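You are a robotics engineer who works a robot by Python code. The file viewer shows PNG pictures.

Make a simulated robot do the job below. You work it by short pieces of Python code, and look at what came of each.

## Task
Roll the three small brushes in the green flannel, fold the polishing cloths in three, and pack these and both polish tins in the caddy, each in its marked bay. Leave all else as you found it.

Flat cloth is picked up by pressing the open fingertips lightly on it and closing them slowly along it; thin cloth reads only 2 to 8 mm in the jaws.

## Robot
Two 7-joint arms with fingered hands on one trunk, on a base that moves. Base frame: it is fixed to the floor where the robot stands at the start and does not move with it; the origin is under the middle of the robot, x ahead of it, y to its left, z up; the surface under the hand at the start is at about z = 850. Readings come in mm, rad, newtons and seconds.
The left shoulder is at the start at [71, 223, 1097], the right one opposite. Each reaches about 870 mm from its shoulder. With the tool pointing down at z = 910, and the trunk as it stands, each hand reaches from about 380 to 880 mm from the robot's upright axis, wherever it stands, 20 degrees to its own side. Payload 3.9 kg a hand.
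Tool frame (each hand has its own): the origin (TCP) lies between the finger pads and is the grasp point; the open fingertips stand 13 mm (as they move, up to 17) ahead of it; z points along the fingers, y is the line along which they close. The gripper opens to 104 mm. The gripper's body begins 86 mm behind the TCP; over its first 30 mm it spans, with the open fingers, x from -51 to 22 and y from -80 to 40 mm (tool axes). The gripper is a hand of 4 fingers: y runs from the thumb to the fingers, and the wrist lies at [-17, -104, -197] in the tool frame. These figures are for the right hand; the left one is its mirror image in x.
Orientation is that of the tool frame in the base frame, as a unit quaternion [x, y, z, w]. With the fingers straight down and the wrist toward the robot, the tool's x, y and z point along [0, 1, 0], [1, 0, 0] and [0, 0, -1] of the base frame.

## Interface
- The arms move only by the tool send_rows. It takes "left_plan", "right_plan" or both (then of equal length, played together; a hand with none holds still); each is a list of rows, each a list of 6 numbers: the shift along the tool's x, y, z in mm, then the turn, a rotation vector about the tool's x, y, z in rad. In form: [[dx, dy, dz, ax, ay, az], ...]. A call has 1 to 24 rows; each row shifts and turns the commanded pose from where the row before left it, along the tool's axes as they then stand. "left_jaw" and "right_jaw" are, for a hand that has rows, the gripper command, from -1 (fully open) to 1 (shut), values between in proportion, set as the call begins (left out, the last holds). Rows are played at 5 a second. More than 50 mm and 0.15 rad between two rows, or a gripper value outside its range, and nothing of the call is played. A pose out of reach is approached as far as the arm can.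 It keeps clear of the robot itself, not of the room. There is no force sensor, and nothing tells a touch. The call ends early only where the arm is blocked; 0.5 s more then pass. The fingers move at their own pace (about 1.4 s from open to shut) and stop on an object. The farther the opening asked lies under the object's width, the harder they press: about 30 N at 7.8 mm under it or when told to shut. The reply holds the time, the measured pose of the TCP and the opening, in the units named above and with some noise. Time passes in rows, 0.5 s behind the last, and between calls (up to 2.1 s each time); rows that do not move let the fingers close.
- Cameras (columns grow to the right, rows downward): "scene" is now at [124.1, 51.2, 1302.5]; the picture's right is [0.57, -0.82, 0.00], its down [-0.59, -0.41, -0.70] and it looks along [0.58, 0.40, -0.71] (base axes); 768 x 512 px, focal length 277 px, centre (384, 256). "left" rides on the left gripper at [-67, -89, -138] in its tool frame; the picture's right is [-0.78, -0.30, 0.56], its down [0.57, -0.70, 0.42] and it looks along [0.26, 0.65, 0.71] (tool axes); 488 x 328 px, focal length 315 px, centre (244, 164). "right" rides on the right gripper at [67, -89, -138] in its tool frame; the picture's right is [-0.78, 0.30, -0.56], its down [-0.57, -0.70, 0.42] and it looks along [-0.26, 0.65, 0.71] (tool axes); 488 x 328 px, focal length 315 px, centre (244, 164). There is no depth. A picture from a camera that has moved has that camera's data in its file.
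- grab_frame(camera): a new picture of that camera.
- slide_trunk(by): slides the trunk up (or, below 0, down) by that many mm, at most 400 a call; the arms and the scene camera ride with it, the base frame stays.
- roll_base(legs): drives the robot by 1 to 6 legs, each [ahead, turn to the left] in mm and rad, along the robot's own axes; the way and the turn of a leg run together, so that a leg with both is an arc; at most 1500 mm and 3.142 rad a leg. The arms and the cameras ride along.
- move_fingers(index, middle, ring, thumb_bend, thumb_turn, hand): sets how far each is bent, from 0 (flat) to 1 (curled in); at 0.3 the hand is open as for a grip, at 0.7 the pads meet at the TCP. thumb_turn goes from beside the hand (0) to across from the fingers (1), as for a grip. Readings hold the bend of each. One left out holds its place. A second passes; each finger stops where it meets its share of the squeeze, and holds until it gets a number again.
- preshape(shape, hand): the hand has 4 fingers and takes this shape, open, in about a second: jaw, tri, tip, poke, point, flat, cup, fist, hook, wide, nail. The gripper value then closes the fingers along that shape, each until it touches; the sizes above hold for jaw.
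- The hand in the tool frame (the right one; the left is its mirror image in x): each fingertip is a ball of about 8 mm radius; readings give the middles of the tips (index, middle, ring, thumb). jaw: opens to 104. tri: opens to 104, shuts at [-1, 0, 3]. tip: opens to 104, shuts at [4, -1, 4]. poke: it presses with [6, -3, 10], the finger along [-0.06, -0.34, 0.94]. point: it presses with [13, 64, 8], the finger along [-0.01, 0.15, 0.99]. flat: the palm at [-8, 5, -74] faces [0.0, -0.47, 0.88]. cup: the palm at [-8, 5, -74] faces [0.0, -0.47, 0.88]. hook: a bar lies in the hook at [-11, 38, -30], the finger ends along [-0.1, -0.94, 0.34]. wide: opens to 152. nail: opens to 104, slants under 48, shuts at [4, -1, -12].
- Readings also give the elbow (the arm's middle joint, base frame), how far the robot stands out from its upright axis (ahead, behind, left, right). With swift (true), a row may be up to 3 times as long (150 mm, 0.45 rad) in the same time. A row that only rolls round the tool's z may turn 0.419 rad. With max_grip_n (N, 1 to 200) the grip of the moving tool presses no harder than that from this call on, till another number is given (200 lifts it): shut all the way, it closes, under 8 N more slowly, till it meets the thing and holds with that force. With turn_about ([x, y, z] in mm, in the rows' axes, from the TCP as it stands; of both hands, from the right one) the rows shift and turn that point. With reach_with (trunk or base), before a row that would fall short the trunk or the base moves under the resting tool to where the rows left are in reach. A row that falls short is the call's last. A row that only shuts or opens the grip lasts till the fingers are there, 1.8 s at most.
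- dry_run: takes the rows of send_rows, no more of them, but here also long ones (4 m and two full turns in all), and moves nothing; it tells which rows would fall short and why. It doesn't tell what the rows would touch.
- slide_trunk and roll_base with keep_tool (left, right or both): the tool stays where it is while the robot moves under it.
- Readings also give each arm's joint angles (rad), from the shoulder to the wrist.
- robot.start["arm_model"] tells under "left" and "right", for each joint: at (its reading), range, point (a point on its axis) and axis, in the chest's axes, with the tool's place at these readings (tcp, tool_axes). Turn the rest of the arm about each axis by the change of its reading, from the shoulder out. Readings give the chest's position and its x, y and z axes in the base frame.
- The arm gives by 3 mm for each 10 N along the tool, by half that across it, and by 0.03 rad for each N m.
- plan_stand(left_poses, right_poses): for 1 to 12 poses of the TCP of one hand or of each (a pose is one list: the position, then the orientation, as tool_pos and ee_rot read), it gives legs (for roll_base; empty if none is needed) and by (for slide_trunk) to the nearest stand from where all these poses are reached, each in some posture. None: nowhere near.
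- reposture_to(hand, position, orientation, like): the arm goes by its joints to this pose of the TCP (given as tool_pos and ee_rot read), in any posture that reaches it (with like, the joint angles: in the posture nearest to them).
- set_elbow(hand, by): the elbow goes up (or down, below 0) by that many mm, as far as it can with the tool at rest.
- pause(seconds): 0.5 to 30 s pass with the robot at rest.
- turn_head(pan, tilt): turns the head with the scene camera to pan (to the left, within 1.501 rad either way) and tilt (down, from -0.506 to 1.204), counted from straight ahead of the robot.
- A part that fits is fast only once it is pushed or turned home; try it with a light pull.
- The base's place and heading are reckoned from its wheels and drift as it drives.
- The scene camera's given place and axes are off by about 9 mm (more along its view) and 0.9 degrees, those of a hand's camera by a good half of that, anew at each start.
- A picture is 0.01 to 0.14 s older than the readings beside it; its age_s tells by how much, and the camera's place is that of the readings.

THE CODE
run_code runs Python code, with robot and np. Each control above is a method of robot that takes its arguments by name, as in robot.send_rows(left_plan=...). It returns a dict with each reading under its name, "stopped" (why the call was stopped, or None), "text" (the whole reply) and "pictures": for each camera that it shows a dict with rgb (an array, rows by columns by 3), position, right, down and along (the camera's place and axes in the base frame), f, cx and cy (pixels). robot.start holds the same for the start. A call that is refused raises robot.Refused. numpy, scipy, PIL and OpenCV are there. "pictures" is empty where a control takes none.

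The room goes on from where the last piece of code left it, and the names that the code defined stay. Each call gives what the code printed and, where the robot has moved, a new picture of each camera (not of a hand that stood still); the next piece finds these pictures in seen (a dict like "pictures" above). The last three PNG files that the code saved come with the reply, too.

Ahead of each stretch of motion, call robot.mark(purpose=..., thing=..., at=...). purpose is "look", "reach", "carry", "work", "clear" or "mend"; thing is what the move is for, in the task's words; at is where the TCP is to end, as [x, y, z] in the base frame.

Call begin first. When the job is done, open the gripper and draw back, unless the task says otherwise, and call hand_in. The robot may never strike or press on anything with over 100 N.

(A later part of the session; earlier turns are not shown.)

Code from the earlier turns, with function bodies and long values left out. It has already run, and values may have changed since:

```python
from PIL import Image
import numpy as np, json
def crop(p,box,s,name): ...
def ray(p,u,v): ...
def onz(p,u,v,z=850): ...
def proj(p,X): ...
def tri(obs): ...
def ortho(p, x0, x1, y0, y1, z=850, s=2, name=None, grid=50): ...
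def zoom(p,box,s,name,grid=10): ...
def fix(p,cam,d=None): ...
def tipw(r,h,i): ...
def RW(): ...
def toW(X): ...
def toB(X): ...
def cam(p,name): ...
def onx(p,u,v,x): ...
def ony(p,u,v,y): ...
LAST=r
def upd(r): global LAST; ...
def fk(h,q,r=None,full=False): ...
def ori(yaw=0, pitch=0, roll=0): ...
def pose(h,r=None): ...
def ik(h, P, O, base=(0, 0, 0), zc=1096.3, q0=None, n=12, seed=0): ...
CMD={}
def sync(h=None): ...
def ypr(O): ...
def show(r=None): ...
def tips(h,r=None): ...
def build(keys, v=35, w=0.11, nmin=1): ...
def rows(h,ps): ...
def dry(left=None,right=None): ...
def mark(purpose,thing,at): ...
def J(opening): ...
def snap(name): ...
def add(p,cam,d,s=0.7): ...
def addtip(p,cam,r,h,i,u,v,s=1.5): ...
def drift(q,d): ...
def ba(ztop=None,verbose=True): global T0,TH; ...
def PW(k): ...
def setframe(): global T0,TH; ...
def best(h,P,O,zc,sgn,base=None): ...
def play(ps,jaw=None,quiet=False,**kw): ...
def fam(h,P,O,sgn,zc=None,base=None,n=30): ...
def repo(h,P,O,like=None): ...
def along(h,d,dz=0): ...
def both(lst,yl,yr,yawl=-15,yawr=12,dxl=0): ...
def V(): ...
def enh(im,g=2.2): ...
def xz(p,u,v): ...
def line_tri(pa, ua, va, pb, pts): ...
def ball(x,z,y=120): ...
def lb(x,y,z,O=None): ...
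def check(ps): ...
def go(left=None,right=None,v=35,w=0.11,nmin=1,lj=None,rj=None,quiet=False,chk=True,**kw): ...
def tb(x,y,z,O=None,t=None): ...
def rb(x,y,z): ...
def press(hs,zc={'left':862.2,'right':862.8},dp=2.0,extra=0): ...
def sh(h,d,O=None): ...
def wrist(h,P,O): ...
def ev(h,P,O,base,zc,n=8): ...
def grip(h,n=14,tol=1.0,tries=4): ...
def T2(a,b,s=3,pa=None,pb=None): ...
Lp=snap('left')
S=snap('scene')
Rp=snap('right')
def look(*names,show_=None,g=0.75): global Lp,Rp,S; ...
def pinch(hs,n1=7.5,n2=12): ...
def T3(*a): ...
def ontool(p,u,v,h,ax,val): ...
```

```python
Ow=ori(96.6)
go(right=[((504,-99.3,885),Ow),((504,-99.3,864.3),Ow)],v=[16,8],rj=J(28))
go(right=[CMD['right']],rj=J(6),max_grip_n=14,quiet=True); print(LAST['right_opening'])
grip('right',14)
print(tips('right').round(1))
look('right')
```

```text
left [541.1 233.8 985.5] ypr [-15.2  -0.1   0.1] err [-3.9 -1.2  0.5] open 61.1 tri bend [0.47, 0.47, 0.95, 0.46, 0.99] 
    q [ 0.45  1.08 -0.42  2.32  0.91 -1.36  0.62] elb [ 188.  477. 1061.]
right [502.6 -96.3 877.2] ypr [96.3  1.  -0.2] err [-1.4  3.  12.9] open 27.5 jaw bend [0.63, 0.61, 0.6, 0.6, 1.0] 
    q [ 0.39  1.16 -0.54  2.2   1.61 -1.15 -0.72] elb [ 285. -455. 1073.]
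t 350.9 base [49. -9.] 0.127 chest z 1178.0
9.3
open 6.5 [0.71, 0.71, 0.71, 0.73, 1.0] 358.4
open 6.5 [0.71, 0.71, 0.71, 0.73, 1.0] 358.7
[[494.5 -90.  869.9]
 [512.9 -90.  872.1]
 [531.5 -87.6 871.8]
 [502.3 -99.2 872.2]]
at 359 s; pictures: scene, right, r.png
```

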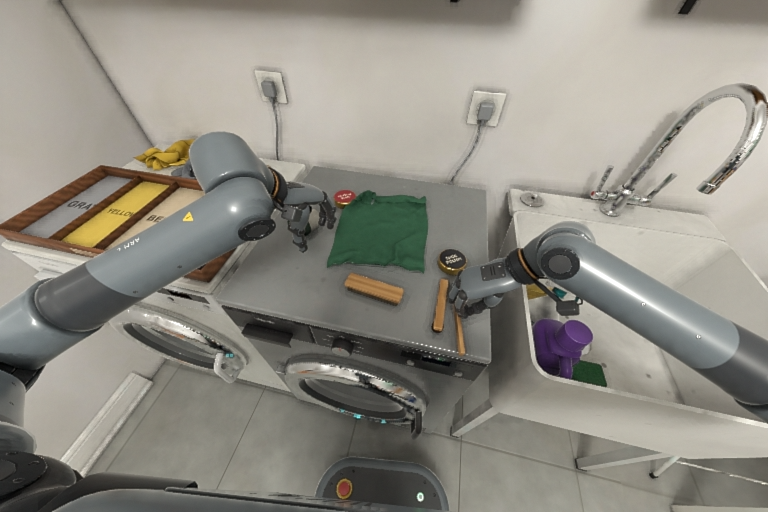

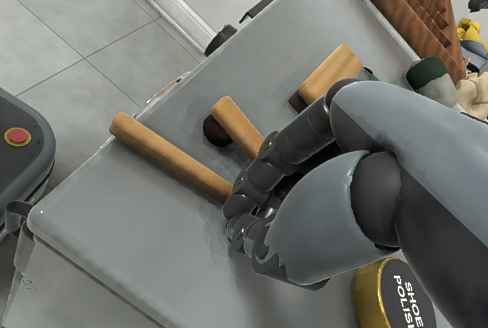

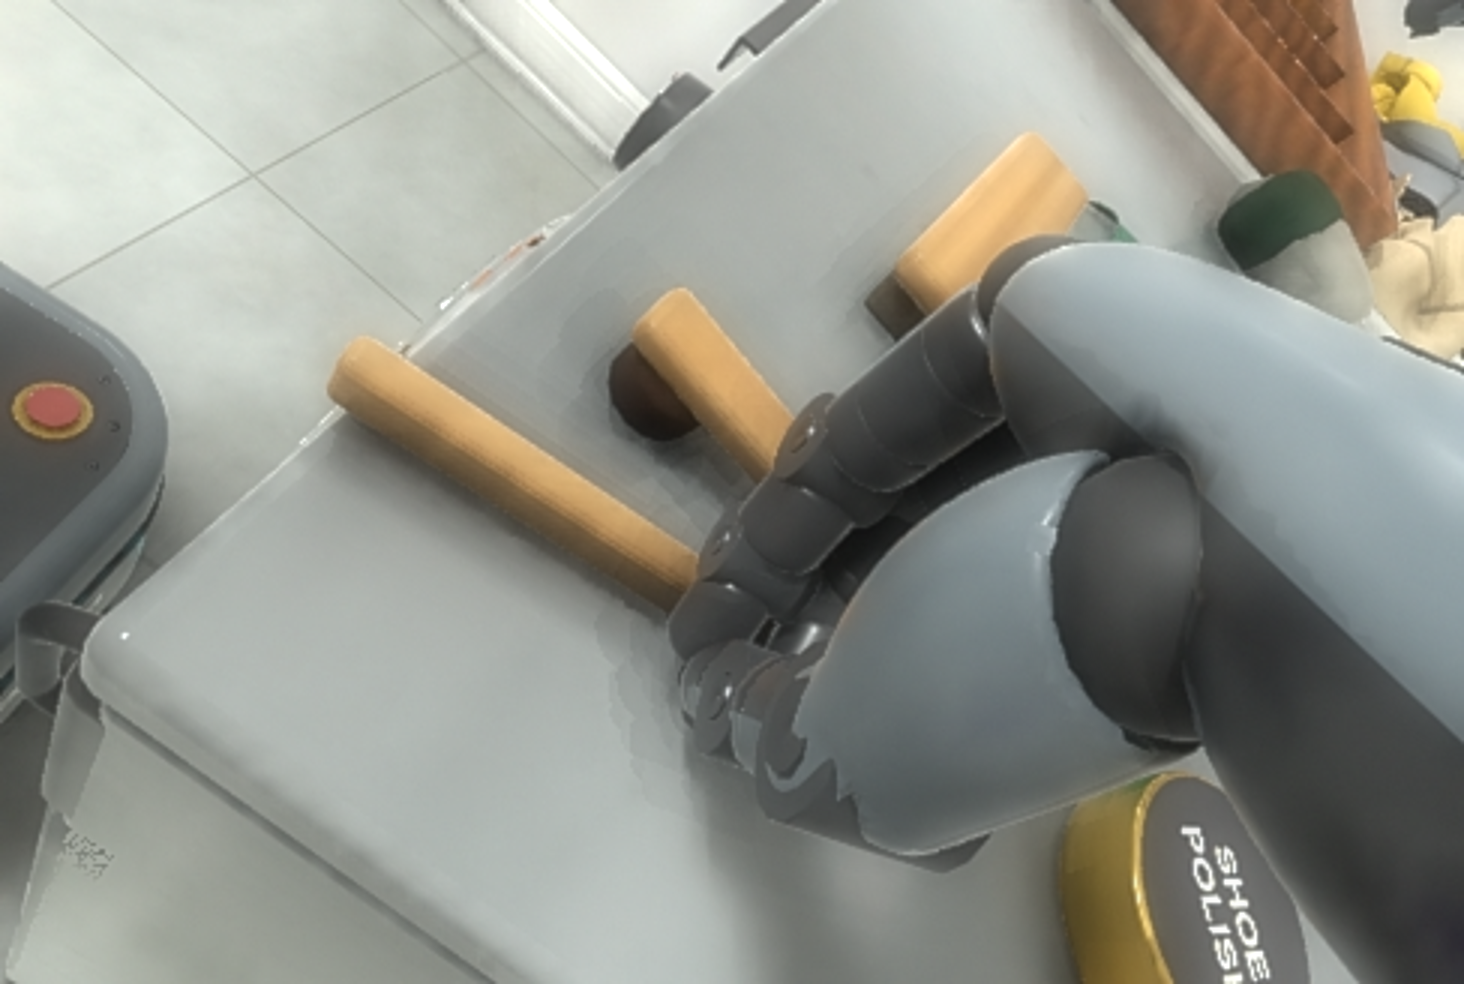

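```python
mark('mend','small brush (welt)',(490,-84,864.5))
sync('right')
go(right=[((500,-93,890),Ow),((490,-86,905),Ow)],v=12,quiet=True)
go(right=[CMD['right']],rj=J(28))
look('scene','right')
Image.fromarray(enh(zoom(S,(420,260,500,360),9,None),0.8)).save('z.png')
```

```text
left [543.7 233.8 985.3] ypr [-15.2  -0.2   0. ] err [-1.3 -1.2  0.3] open 61.1 tri bend [0.47, 0.47, 0.95, 0.46, 0.99] 
    q [ 0.45  1.08 -0.42  2.32  0.91 -1.36  0.62] elb [ 188.  477. 1061.]
right [490.9 -88.9 898. ] ypr [96.3 -0.   0.4] err [ 0.9 -2.9 -7. ] open 27.0 jaw bend [0.59, 0.59, 0.59, 0.6, 1.0] 
    q [ 0.41  1.18 -0.52  2.27  1.61 -1.18 -0.63] elb [ 291. -458. 1078.]
t 361.5 base [49. -9.] 0.127 chest z 1177.5
at 362 s; pictures: scene, right, r.png, z.png
```

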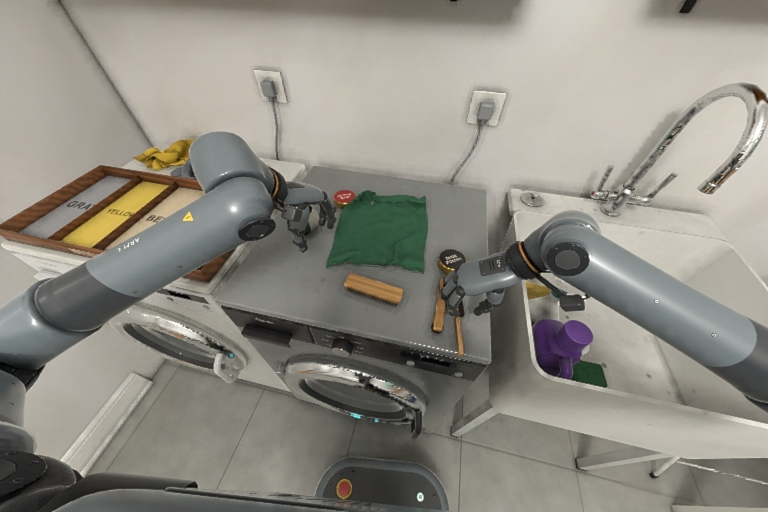

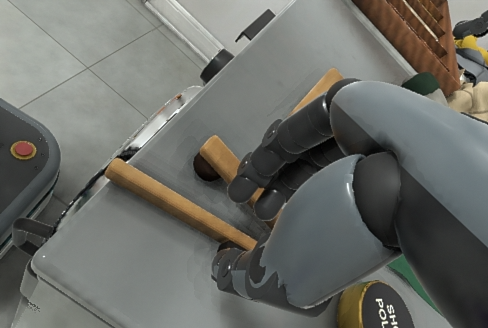

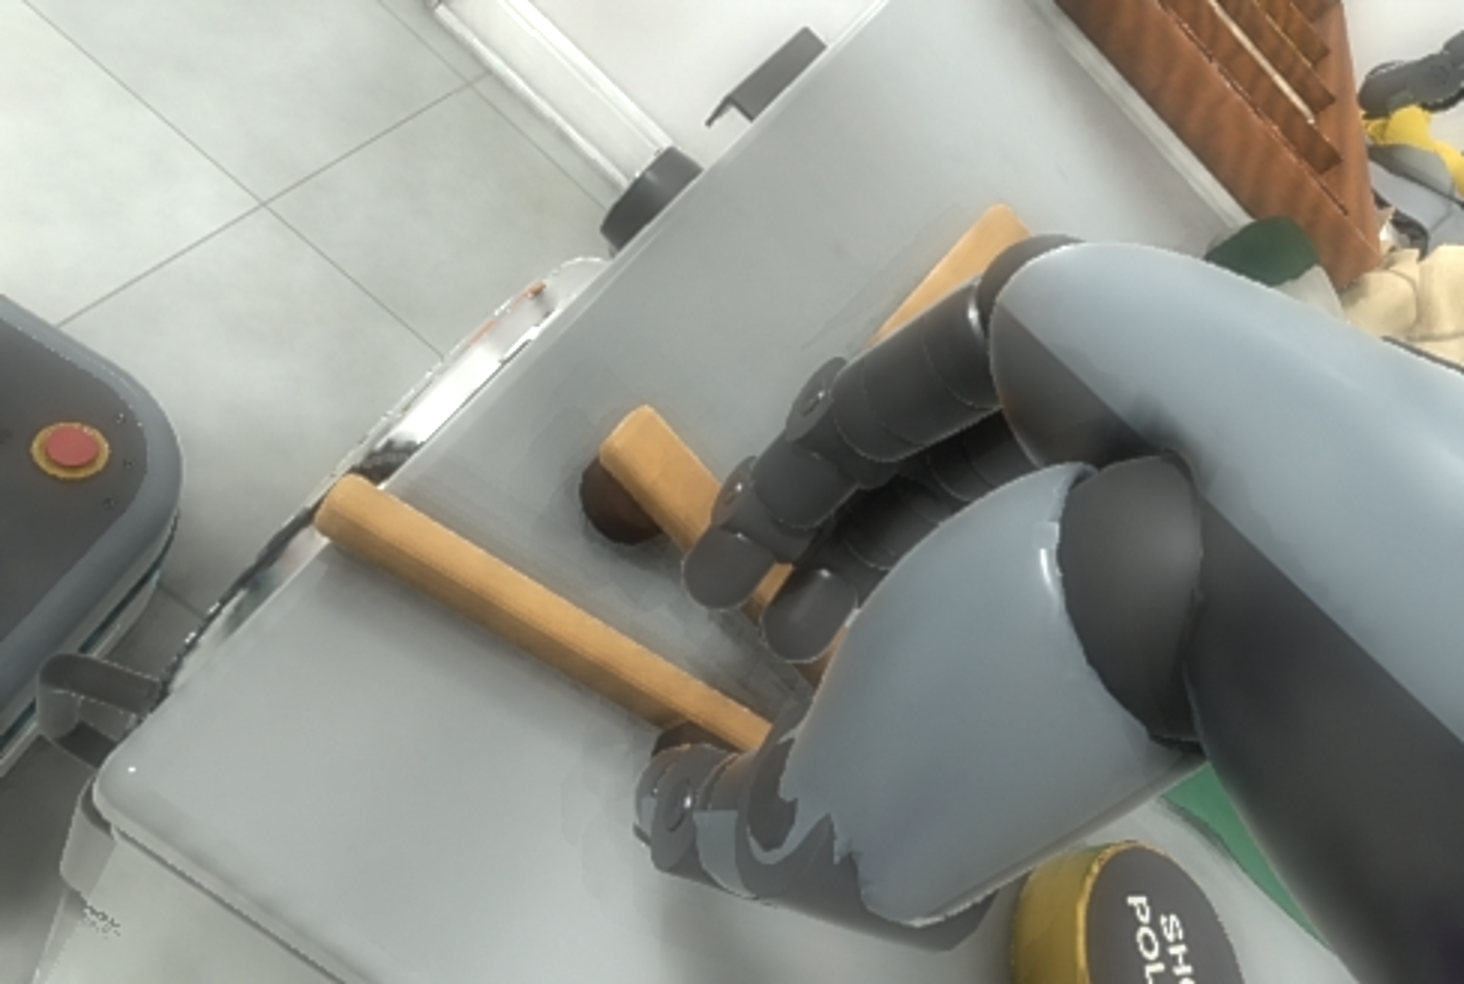

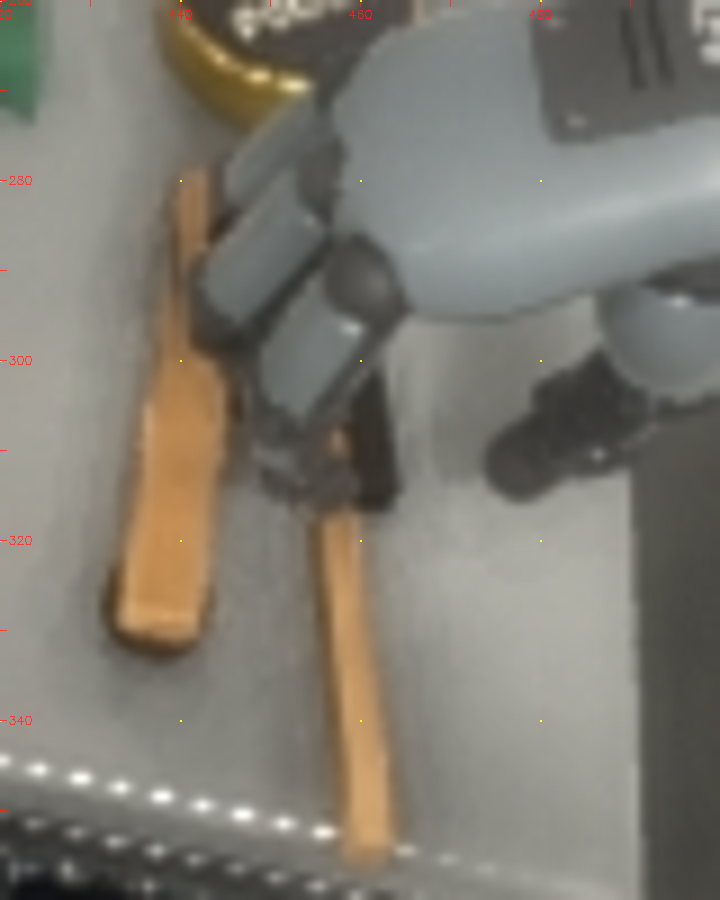

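```python
sync('right')
a=onz(Rp,343/3,492/3,865.4); b=onz(Rp,755/3,735/3,865.4); c=onz(Rp,668/3,733/3,863); print(a.round(1),b.round(1),c.round(1),onz(S,461,354.5,865).round(1),onz(S,461,316.5,863).round(1))
d=(b-a)/np.linalg.norm(b-a); hd=np.degrees(np.arctan2(d[1],d[0])); print(hd,'bristle s',(c-a)@d)
print('dauber',tri([(S,437.5,329.5),(Rp,624/3,424/3)]))
def down(h,P,O,n=2,step=6,tol=2.5,**kw):
    # last n*step mm along the tool axis in steps; stops if the hand is held up
    z=O.apply([0,0,-1])
    for i in range(n,-1,-1):
        go(**{h:[(np.array(P)+z*step*i,O)]},v=12 if i==n else step,quiet=True,**(kw if i==n else {}))
        e=(pose(h)[0]-CMD[h][0])@z
        if e>tol: show(); raise RuntimeError('held up %.1f'%e)
    print(pose(h)[0].round(1),round(e,1))
```

```text
[413.9 -89.3 865.4] [512.4 -74.4 865.4] [495.  -85.8 863. ] [412.9 -87.1 865. ] [495.6 -85.3 863. ]
8.582049898354027 bristle s 80.70024432203341
dauber (array([448.02347482, -38.33548125, 875.6176094 ]), [array([0.1, 0.4]), array([1.3, 0.2])])
at 362 s; pictures: none, as the robot has not moved
```

```python
upd(robot.preshape(shape='tri',hand='right'))
Ow=ori(98.6)
Pw=np.array([437.5,-85.3,864.3])
go(right=[((455,-84,893),Ow),(Pw+[0,0,20],Ow)],v=14,rj=J(24),quiet=True)
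look('right'); print(tips('right').round(1),LAST['right_opening'])
for s in (0,24,60): print(np.round(proj(Rp,np.array([413.5,-88.5,865.4])+d*s))*3)
```

```text
[[ 425.6  -65.5  880.6]
 [ 445.9  -61.4  880. ]
 [ 469.1  -85.9  938.8]
 [ 441.5 -104.6  881.6]] 26.0
[582. 639.]
[684. 705.]
[822. 795.]
at 364 s; pictures: scene, right, r.png
```

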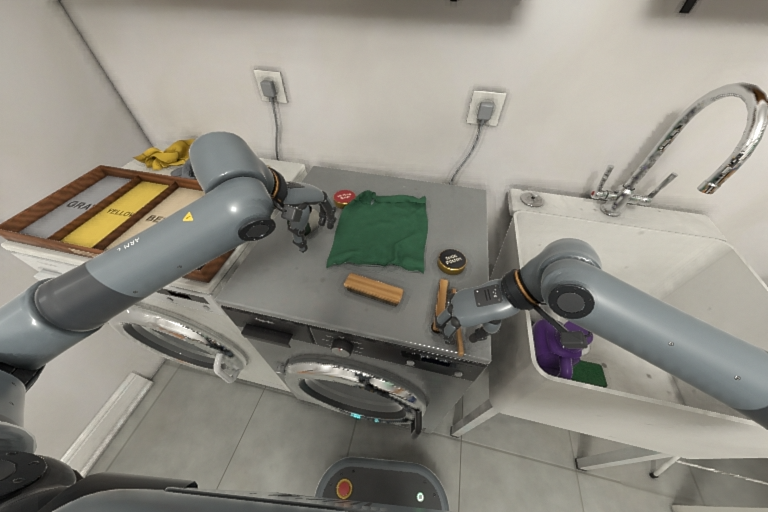

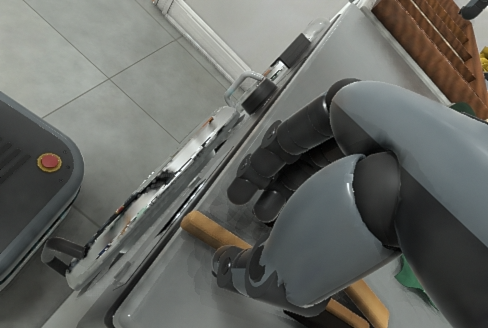

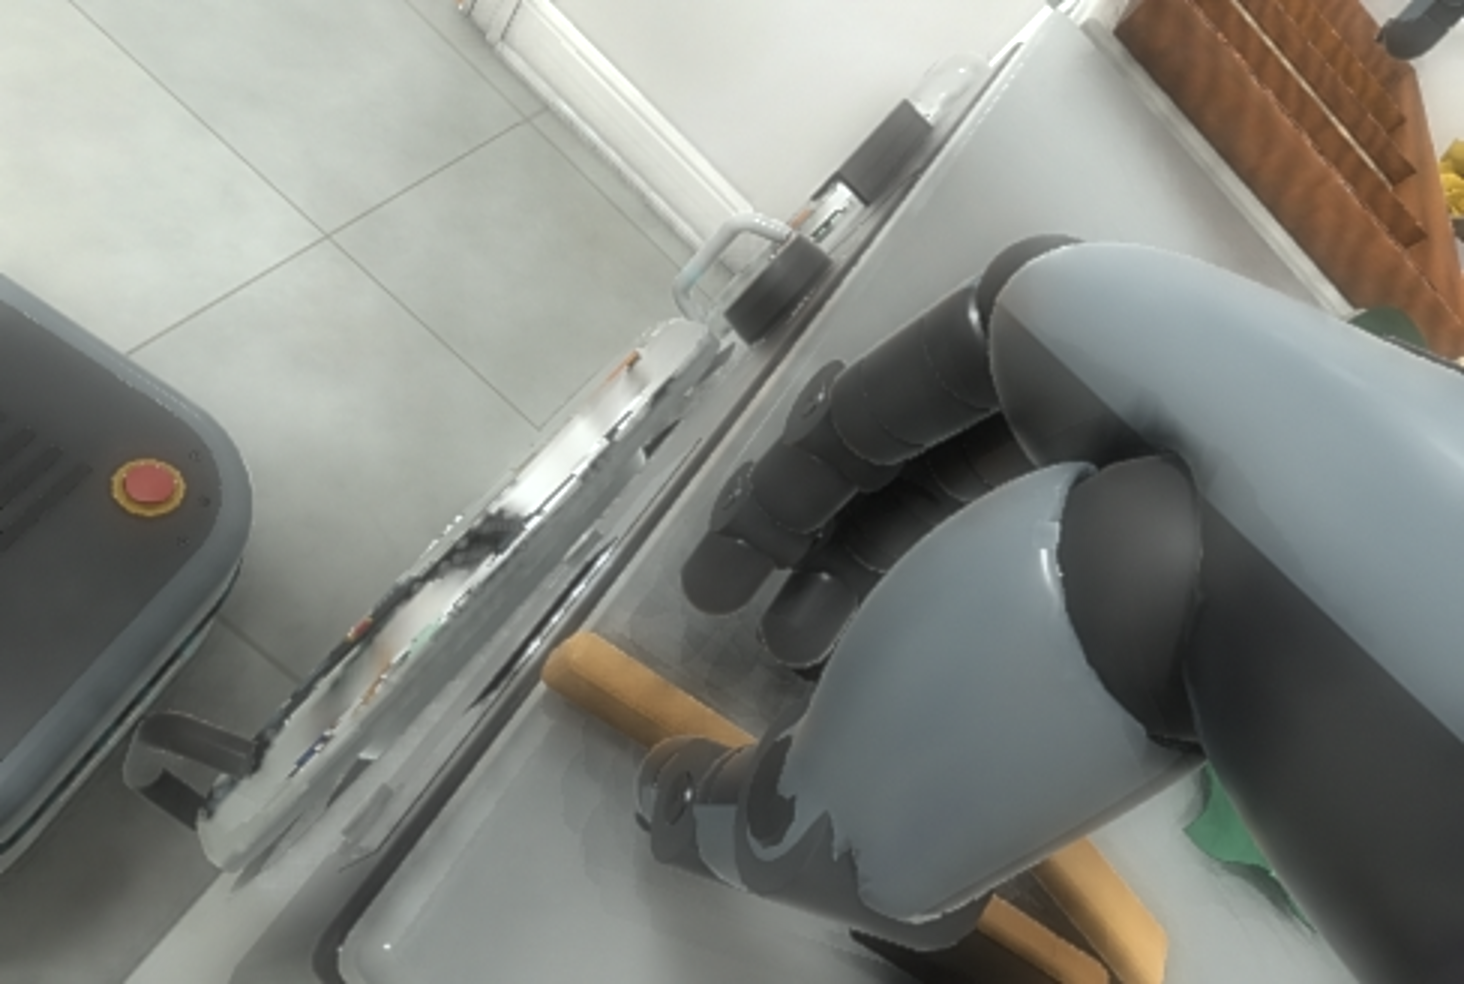

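```python
Pw=np.array([435,-88,864.3])
down('right',Pw,Ow,n=1,step=7,rj=J(20))
go(right=[sh('right',[0,1.5,0])],rj=1,max_grip_n=16,quiet=True); print(LAST['right_opening'])
grip('right',16)
print(tips('right').round(1))
look('right')
```

```text
[434.9 -88.9 863.8] -0.5
6.6
open 3.9 [0.69, 0.69, 0.97, 0.68, 1.0] 367.1
open 3.5 [0.69, 0.69, 1.0, 0.68, 1.0] 367.5
[[427.3 -78.6 858.1]
 [446.  -75.6 858.1]
 [467.  -88.3 923.9]
 [437.4 -96.3 859.3]]
at 368 s; pictures: scene, right, r.png
```

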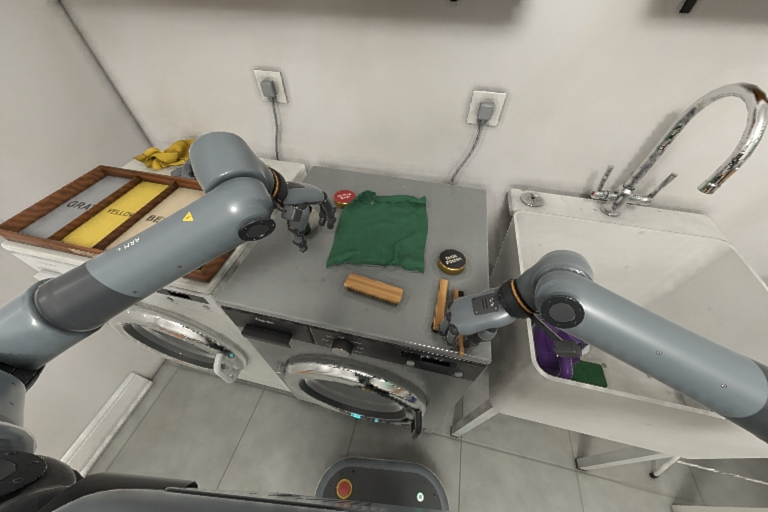

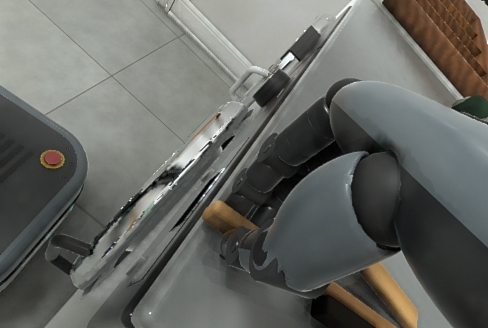

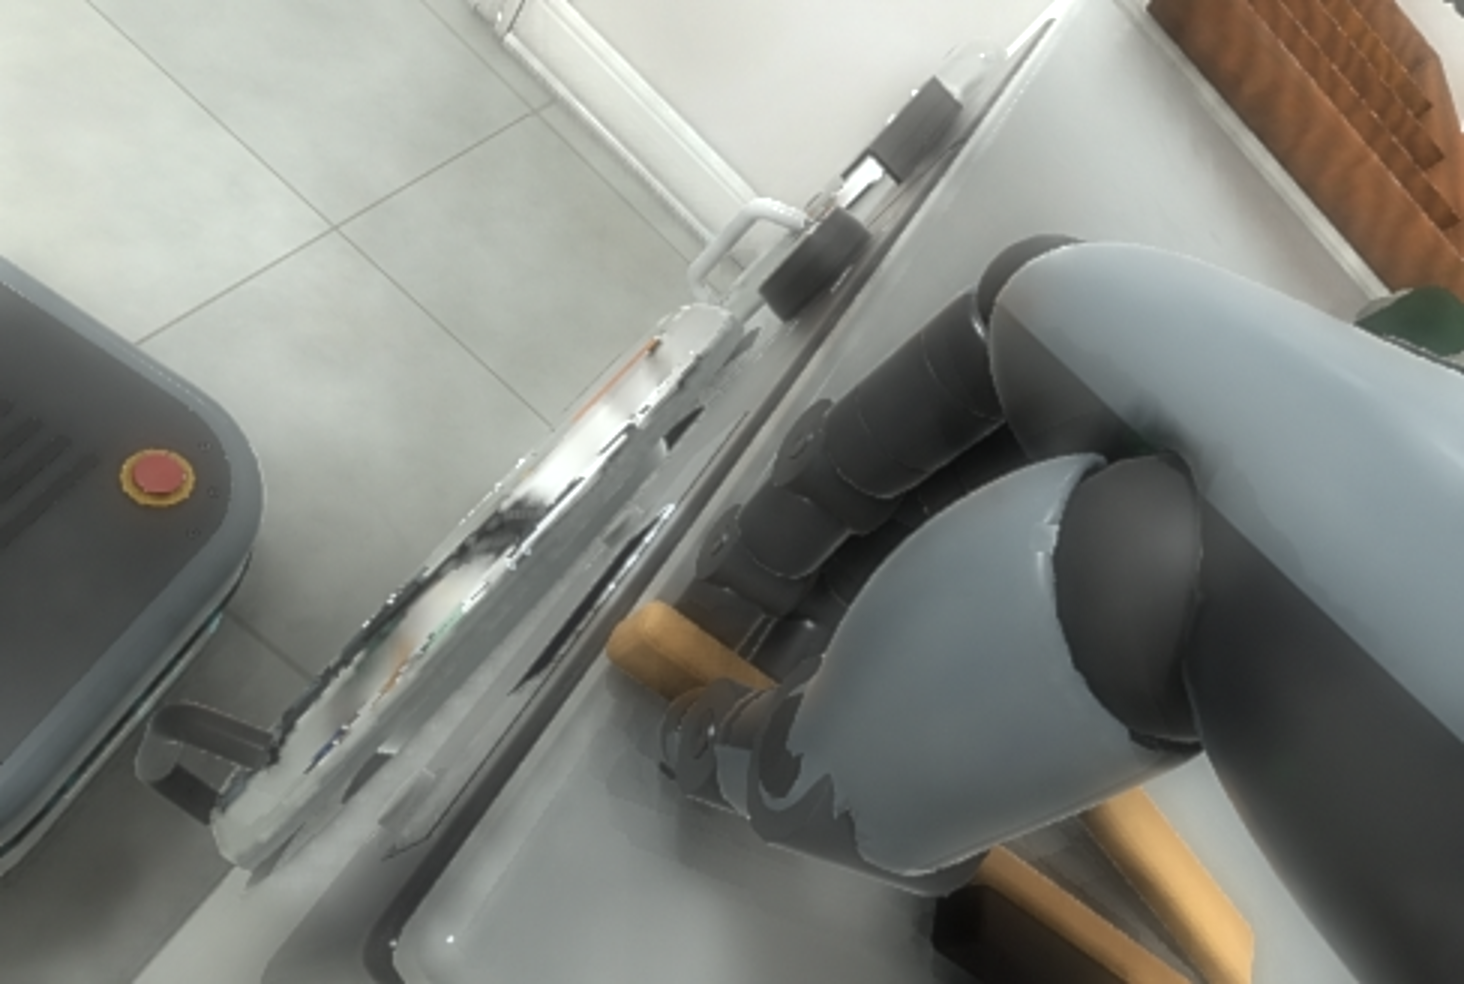

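```python
show()
look('scene','left','right')
```

```text
left [543.7 233.8 985.2] ypr [-15.2  -0.2   0. ] err [-1.3 -1.2  0.2] open 61.1 tri bend [0.47, 0.47, 0.95, 0.46, 0.99] 
    q [ 0.45  1.08 -0.42  2.32  0.91 -1.36  0.62] elb [ 188.  477. 1061.]
right [436.2 -86.  862.3] ypr [98.9 -0.1  0.3] err [ 1.2  0.5 -2. ] open 3.5 tri bend [0.69, 0.69, 1.0, 0.68, 1.0] 
    q [ 0.26  1.22 -0.56  2.41  1.5  -1.09 -0.63] elb [ 259. -470. 1076.]
t 367.5 base [49. -9.] 0.127 chest z 1177.5
at 368 s; pictures: l.png, r.png
```

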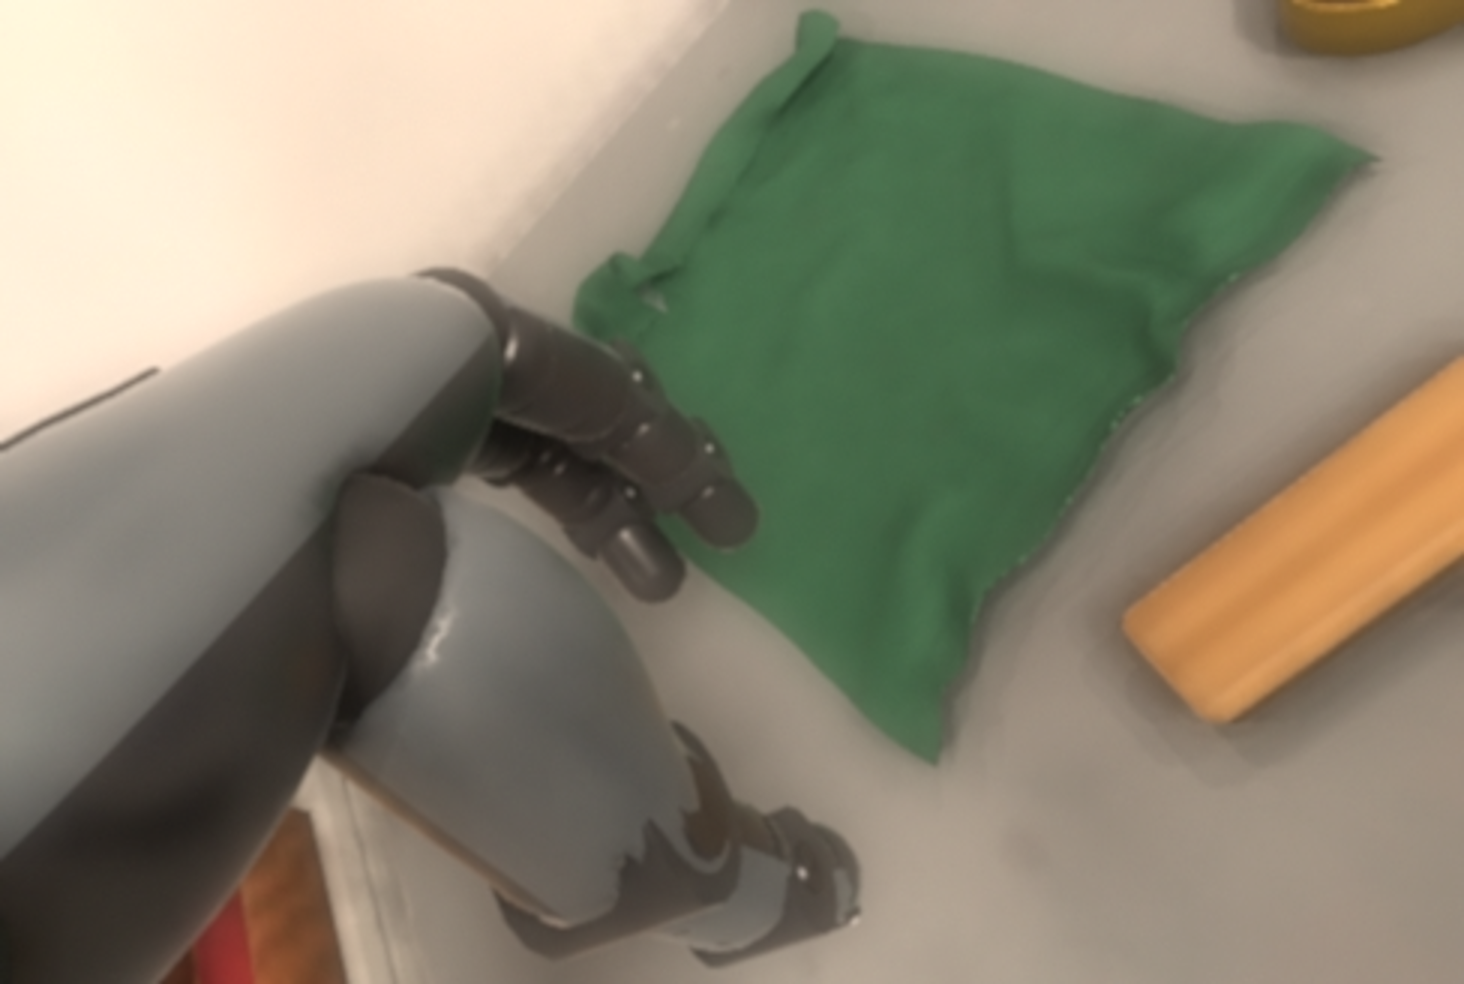

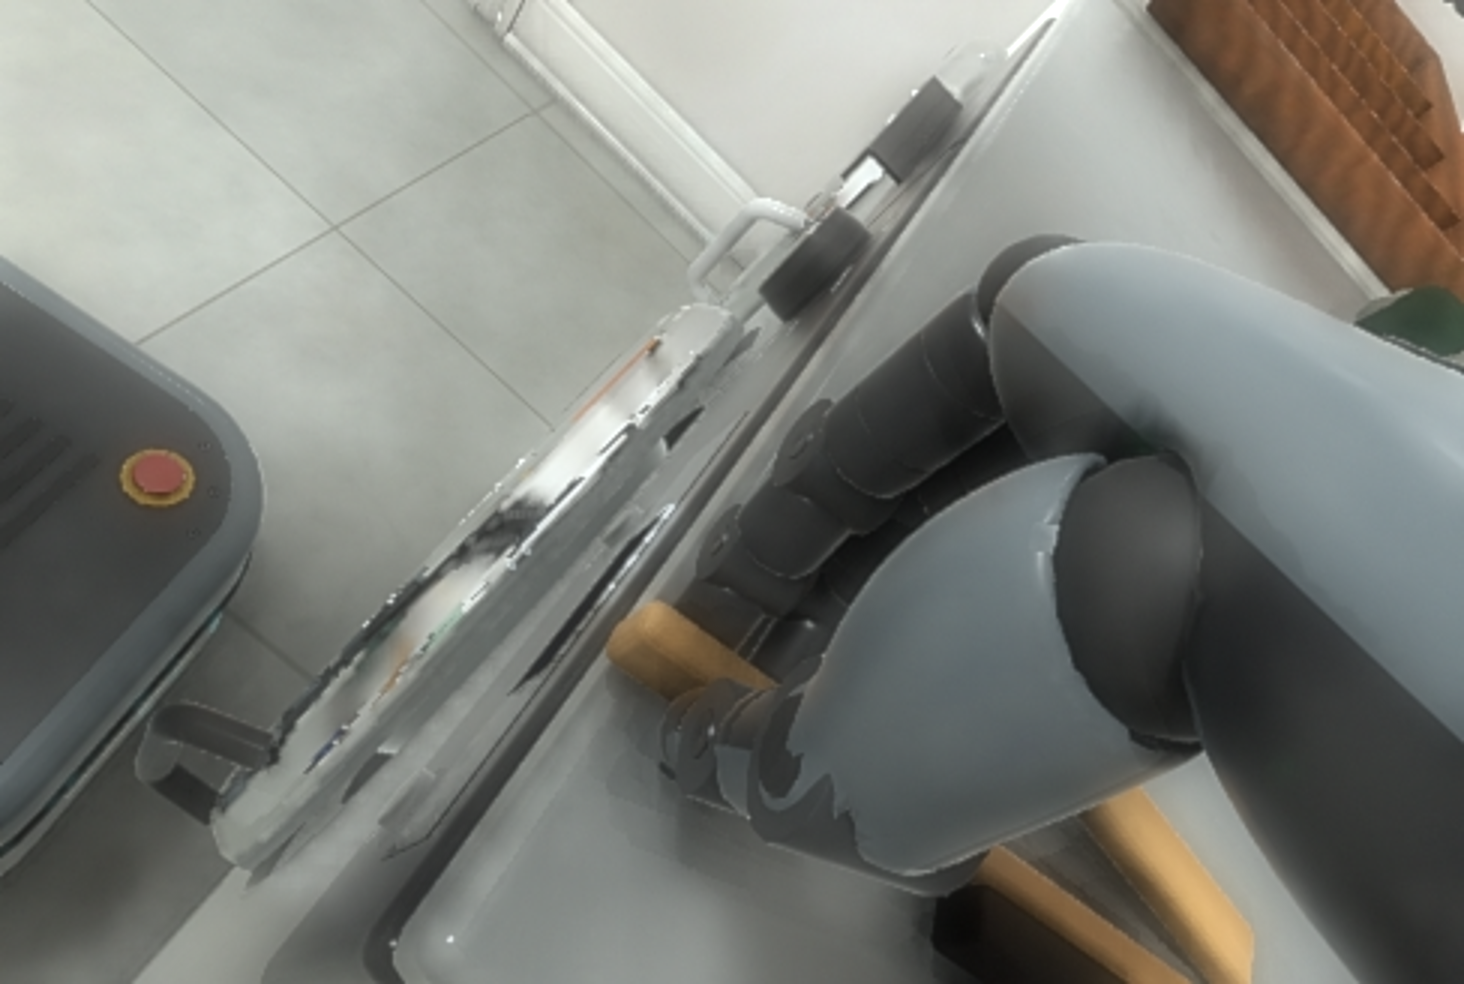

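```python
from PIL import Image
Image.fromarray(enh(S['rgb'],0.75)).resize((1536,1024),Image.LANCZOS).save('s.png') if isinstance(enh(S['rgb'],0.75),np.ndarray) else enh(S['rgb'],0.75).resize((1536,1024)).save('s.png')
ortho(S,400,1000,-170,450,z=852,s=2,name='o.png')
ortho(Lp,480,950,-100,350,z=852,s=2,name='o2.png')
```

```text
at 368 s; pictures: s.png, o.png, o2.png
```

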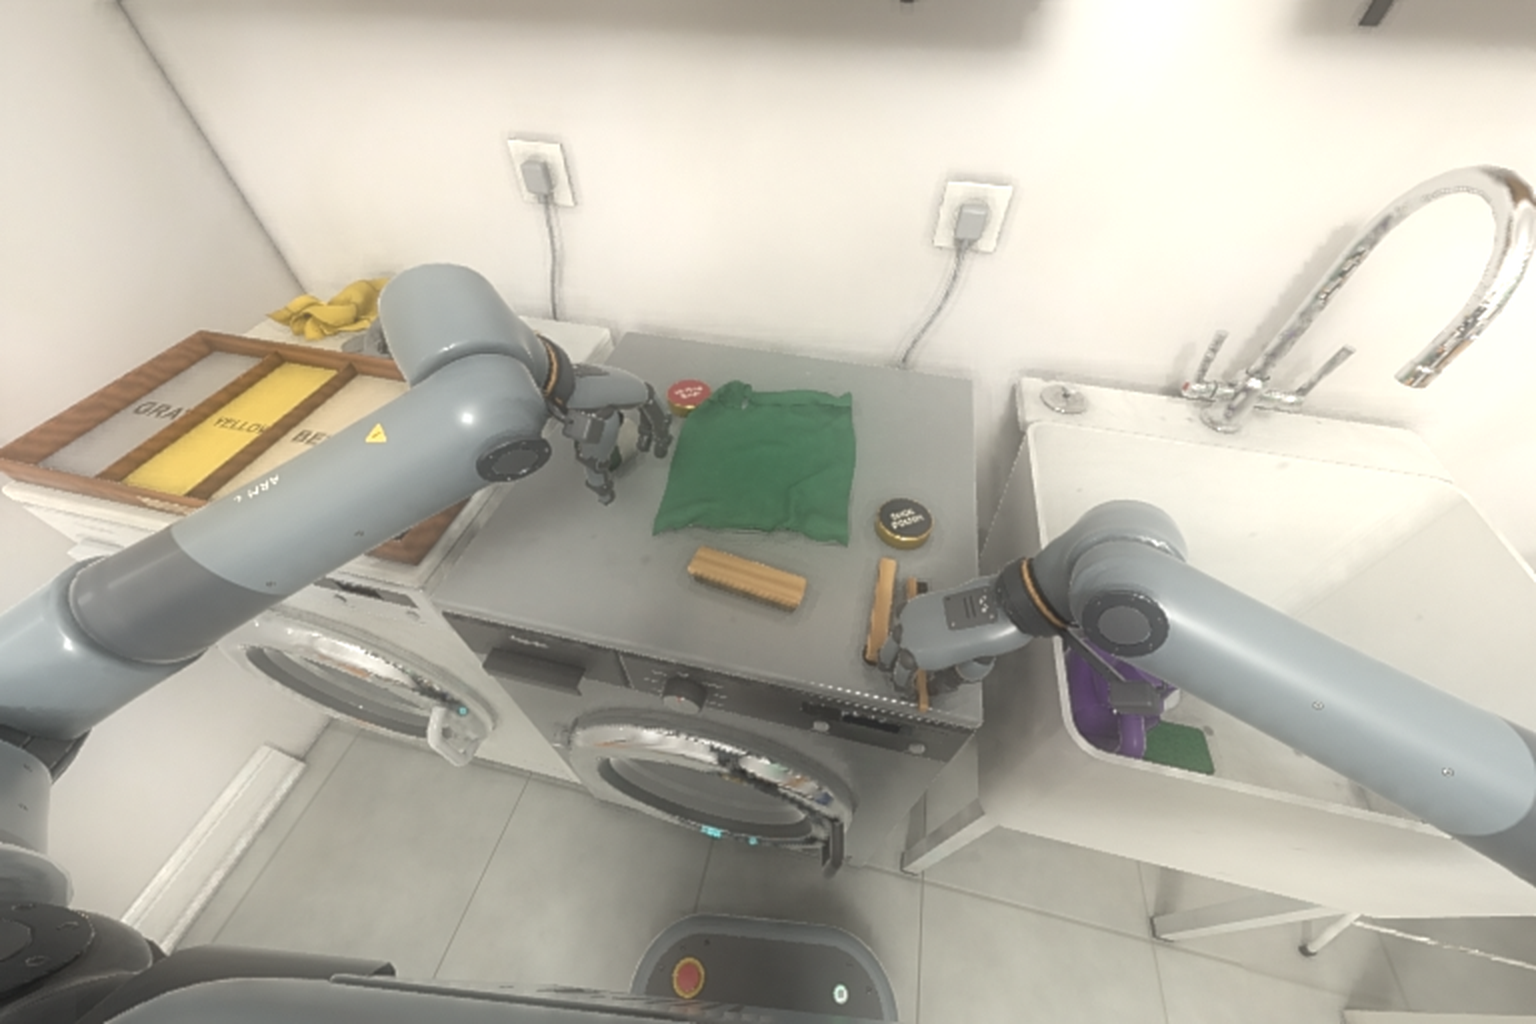

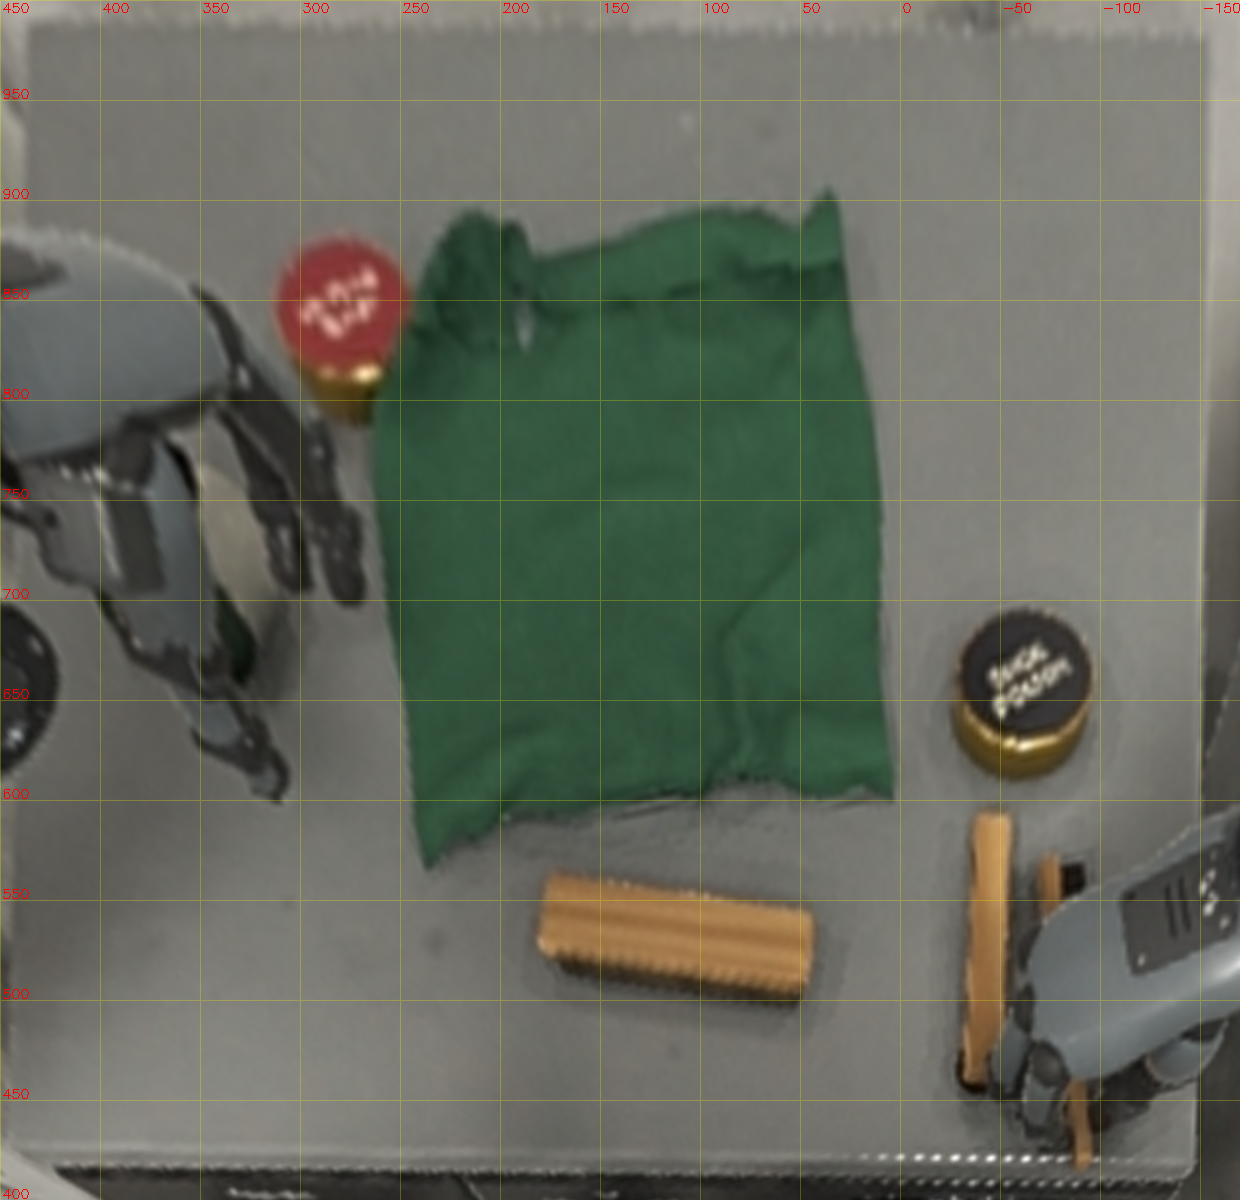

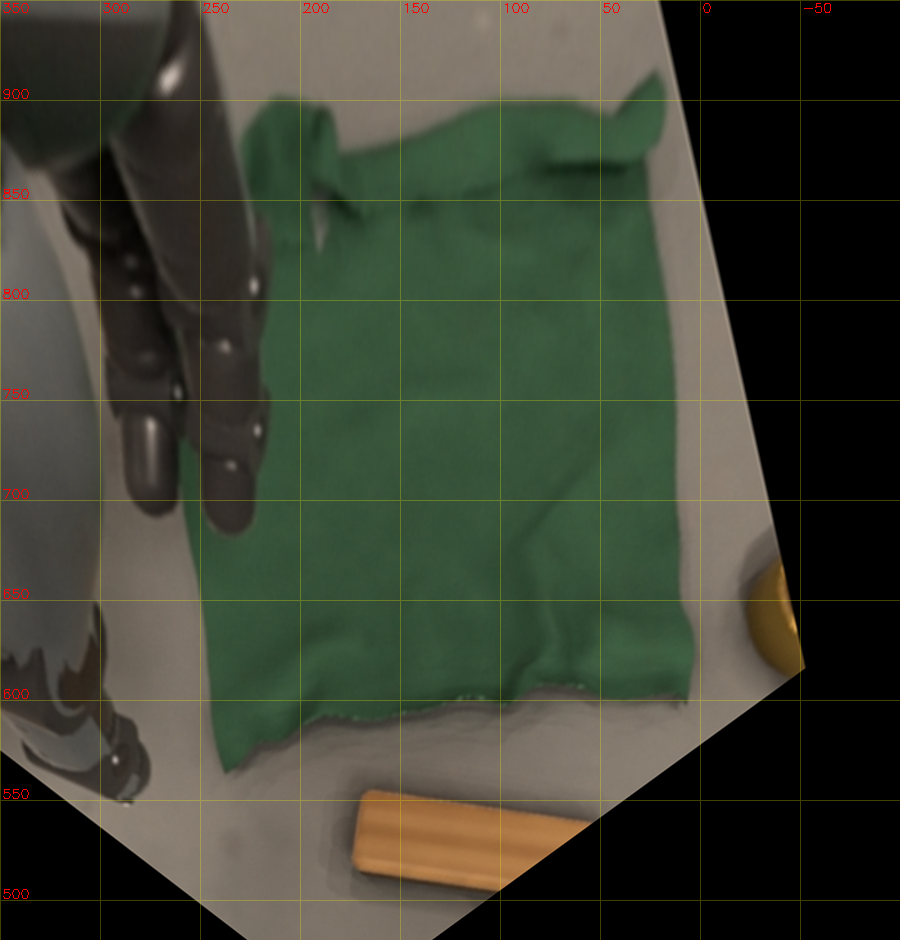

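```python
Pw=np.array([731.5,190,866.5])
mark('carry','welt brush to the green flannel',Pw)
P0,O0=CMD['right'] if isinstance(CMD['right'],tuple) else (CMD['right'][0],CMD['right'][1])
print(P0)
go(right=[(P0+[0,0,14],O0),(P0+[5,0,50],O0)],v=14,quiet=True)
look('right',show_=False) if False else None
show()
look('scene','right')
zoom(S,(380,240,540,380),6,'z.png')
```

```text
[435.  -86.5 864.3]
left [543.6 233.7 985. ] ypr [-15.2  -0.2   0. ] err [-1.4 -1.3  0. ] open 61.1 tri bend [0.47, 0.47, 0.95, 0.46, 0.99] 
    q [ 0.45  1.08 -0.42  2.32  0.91 -1.36  0.62] elb [ 188.  477. 1061.]
right [439.6 -86.6 915.1] ypr [98.9 -0.1  0.3] err [-0.4 -0.1  0.8] open 3.5 tri bend [0.69, 0.69, 1.0, 0.68, 1.0] 
    q [ 0.33  1.28 -0.46  2.45  1.64 -1.14 -0.58] elb [ 270. -472. 1101.]
t 369.0 base [49. -9.] 0.127 chest z 1177.2
at 369 s; pictures: scene, right, r.png, z.png
```

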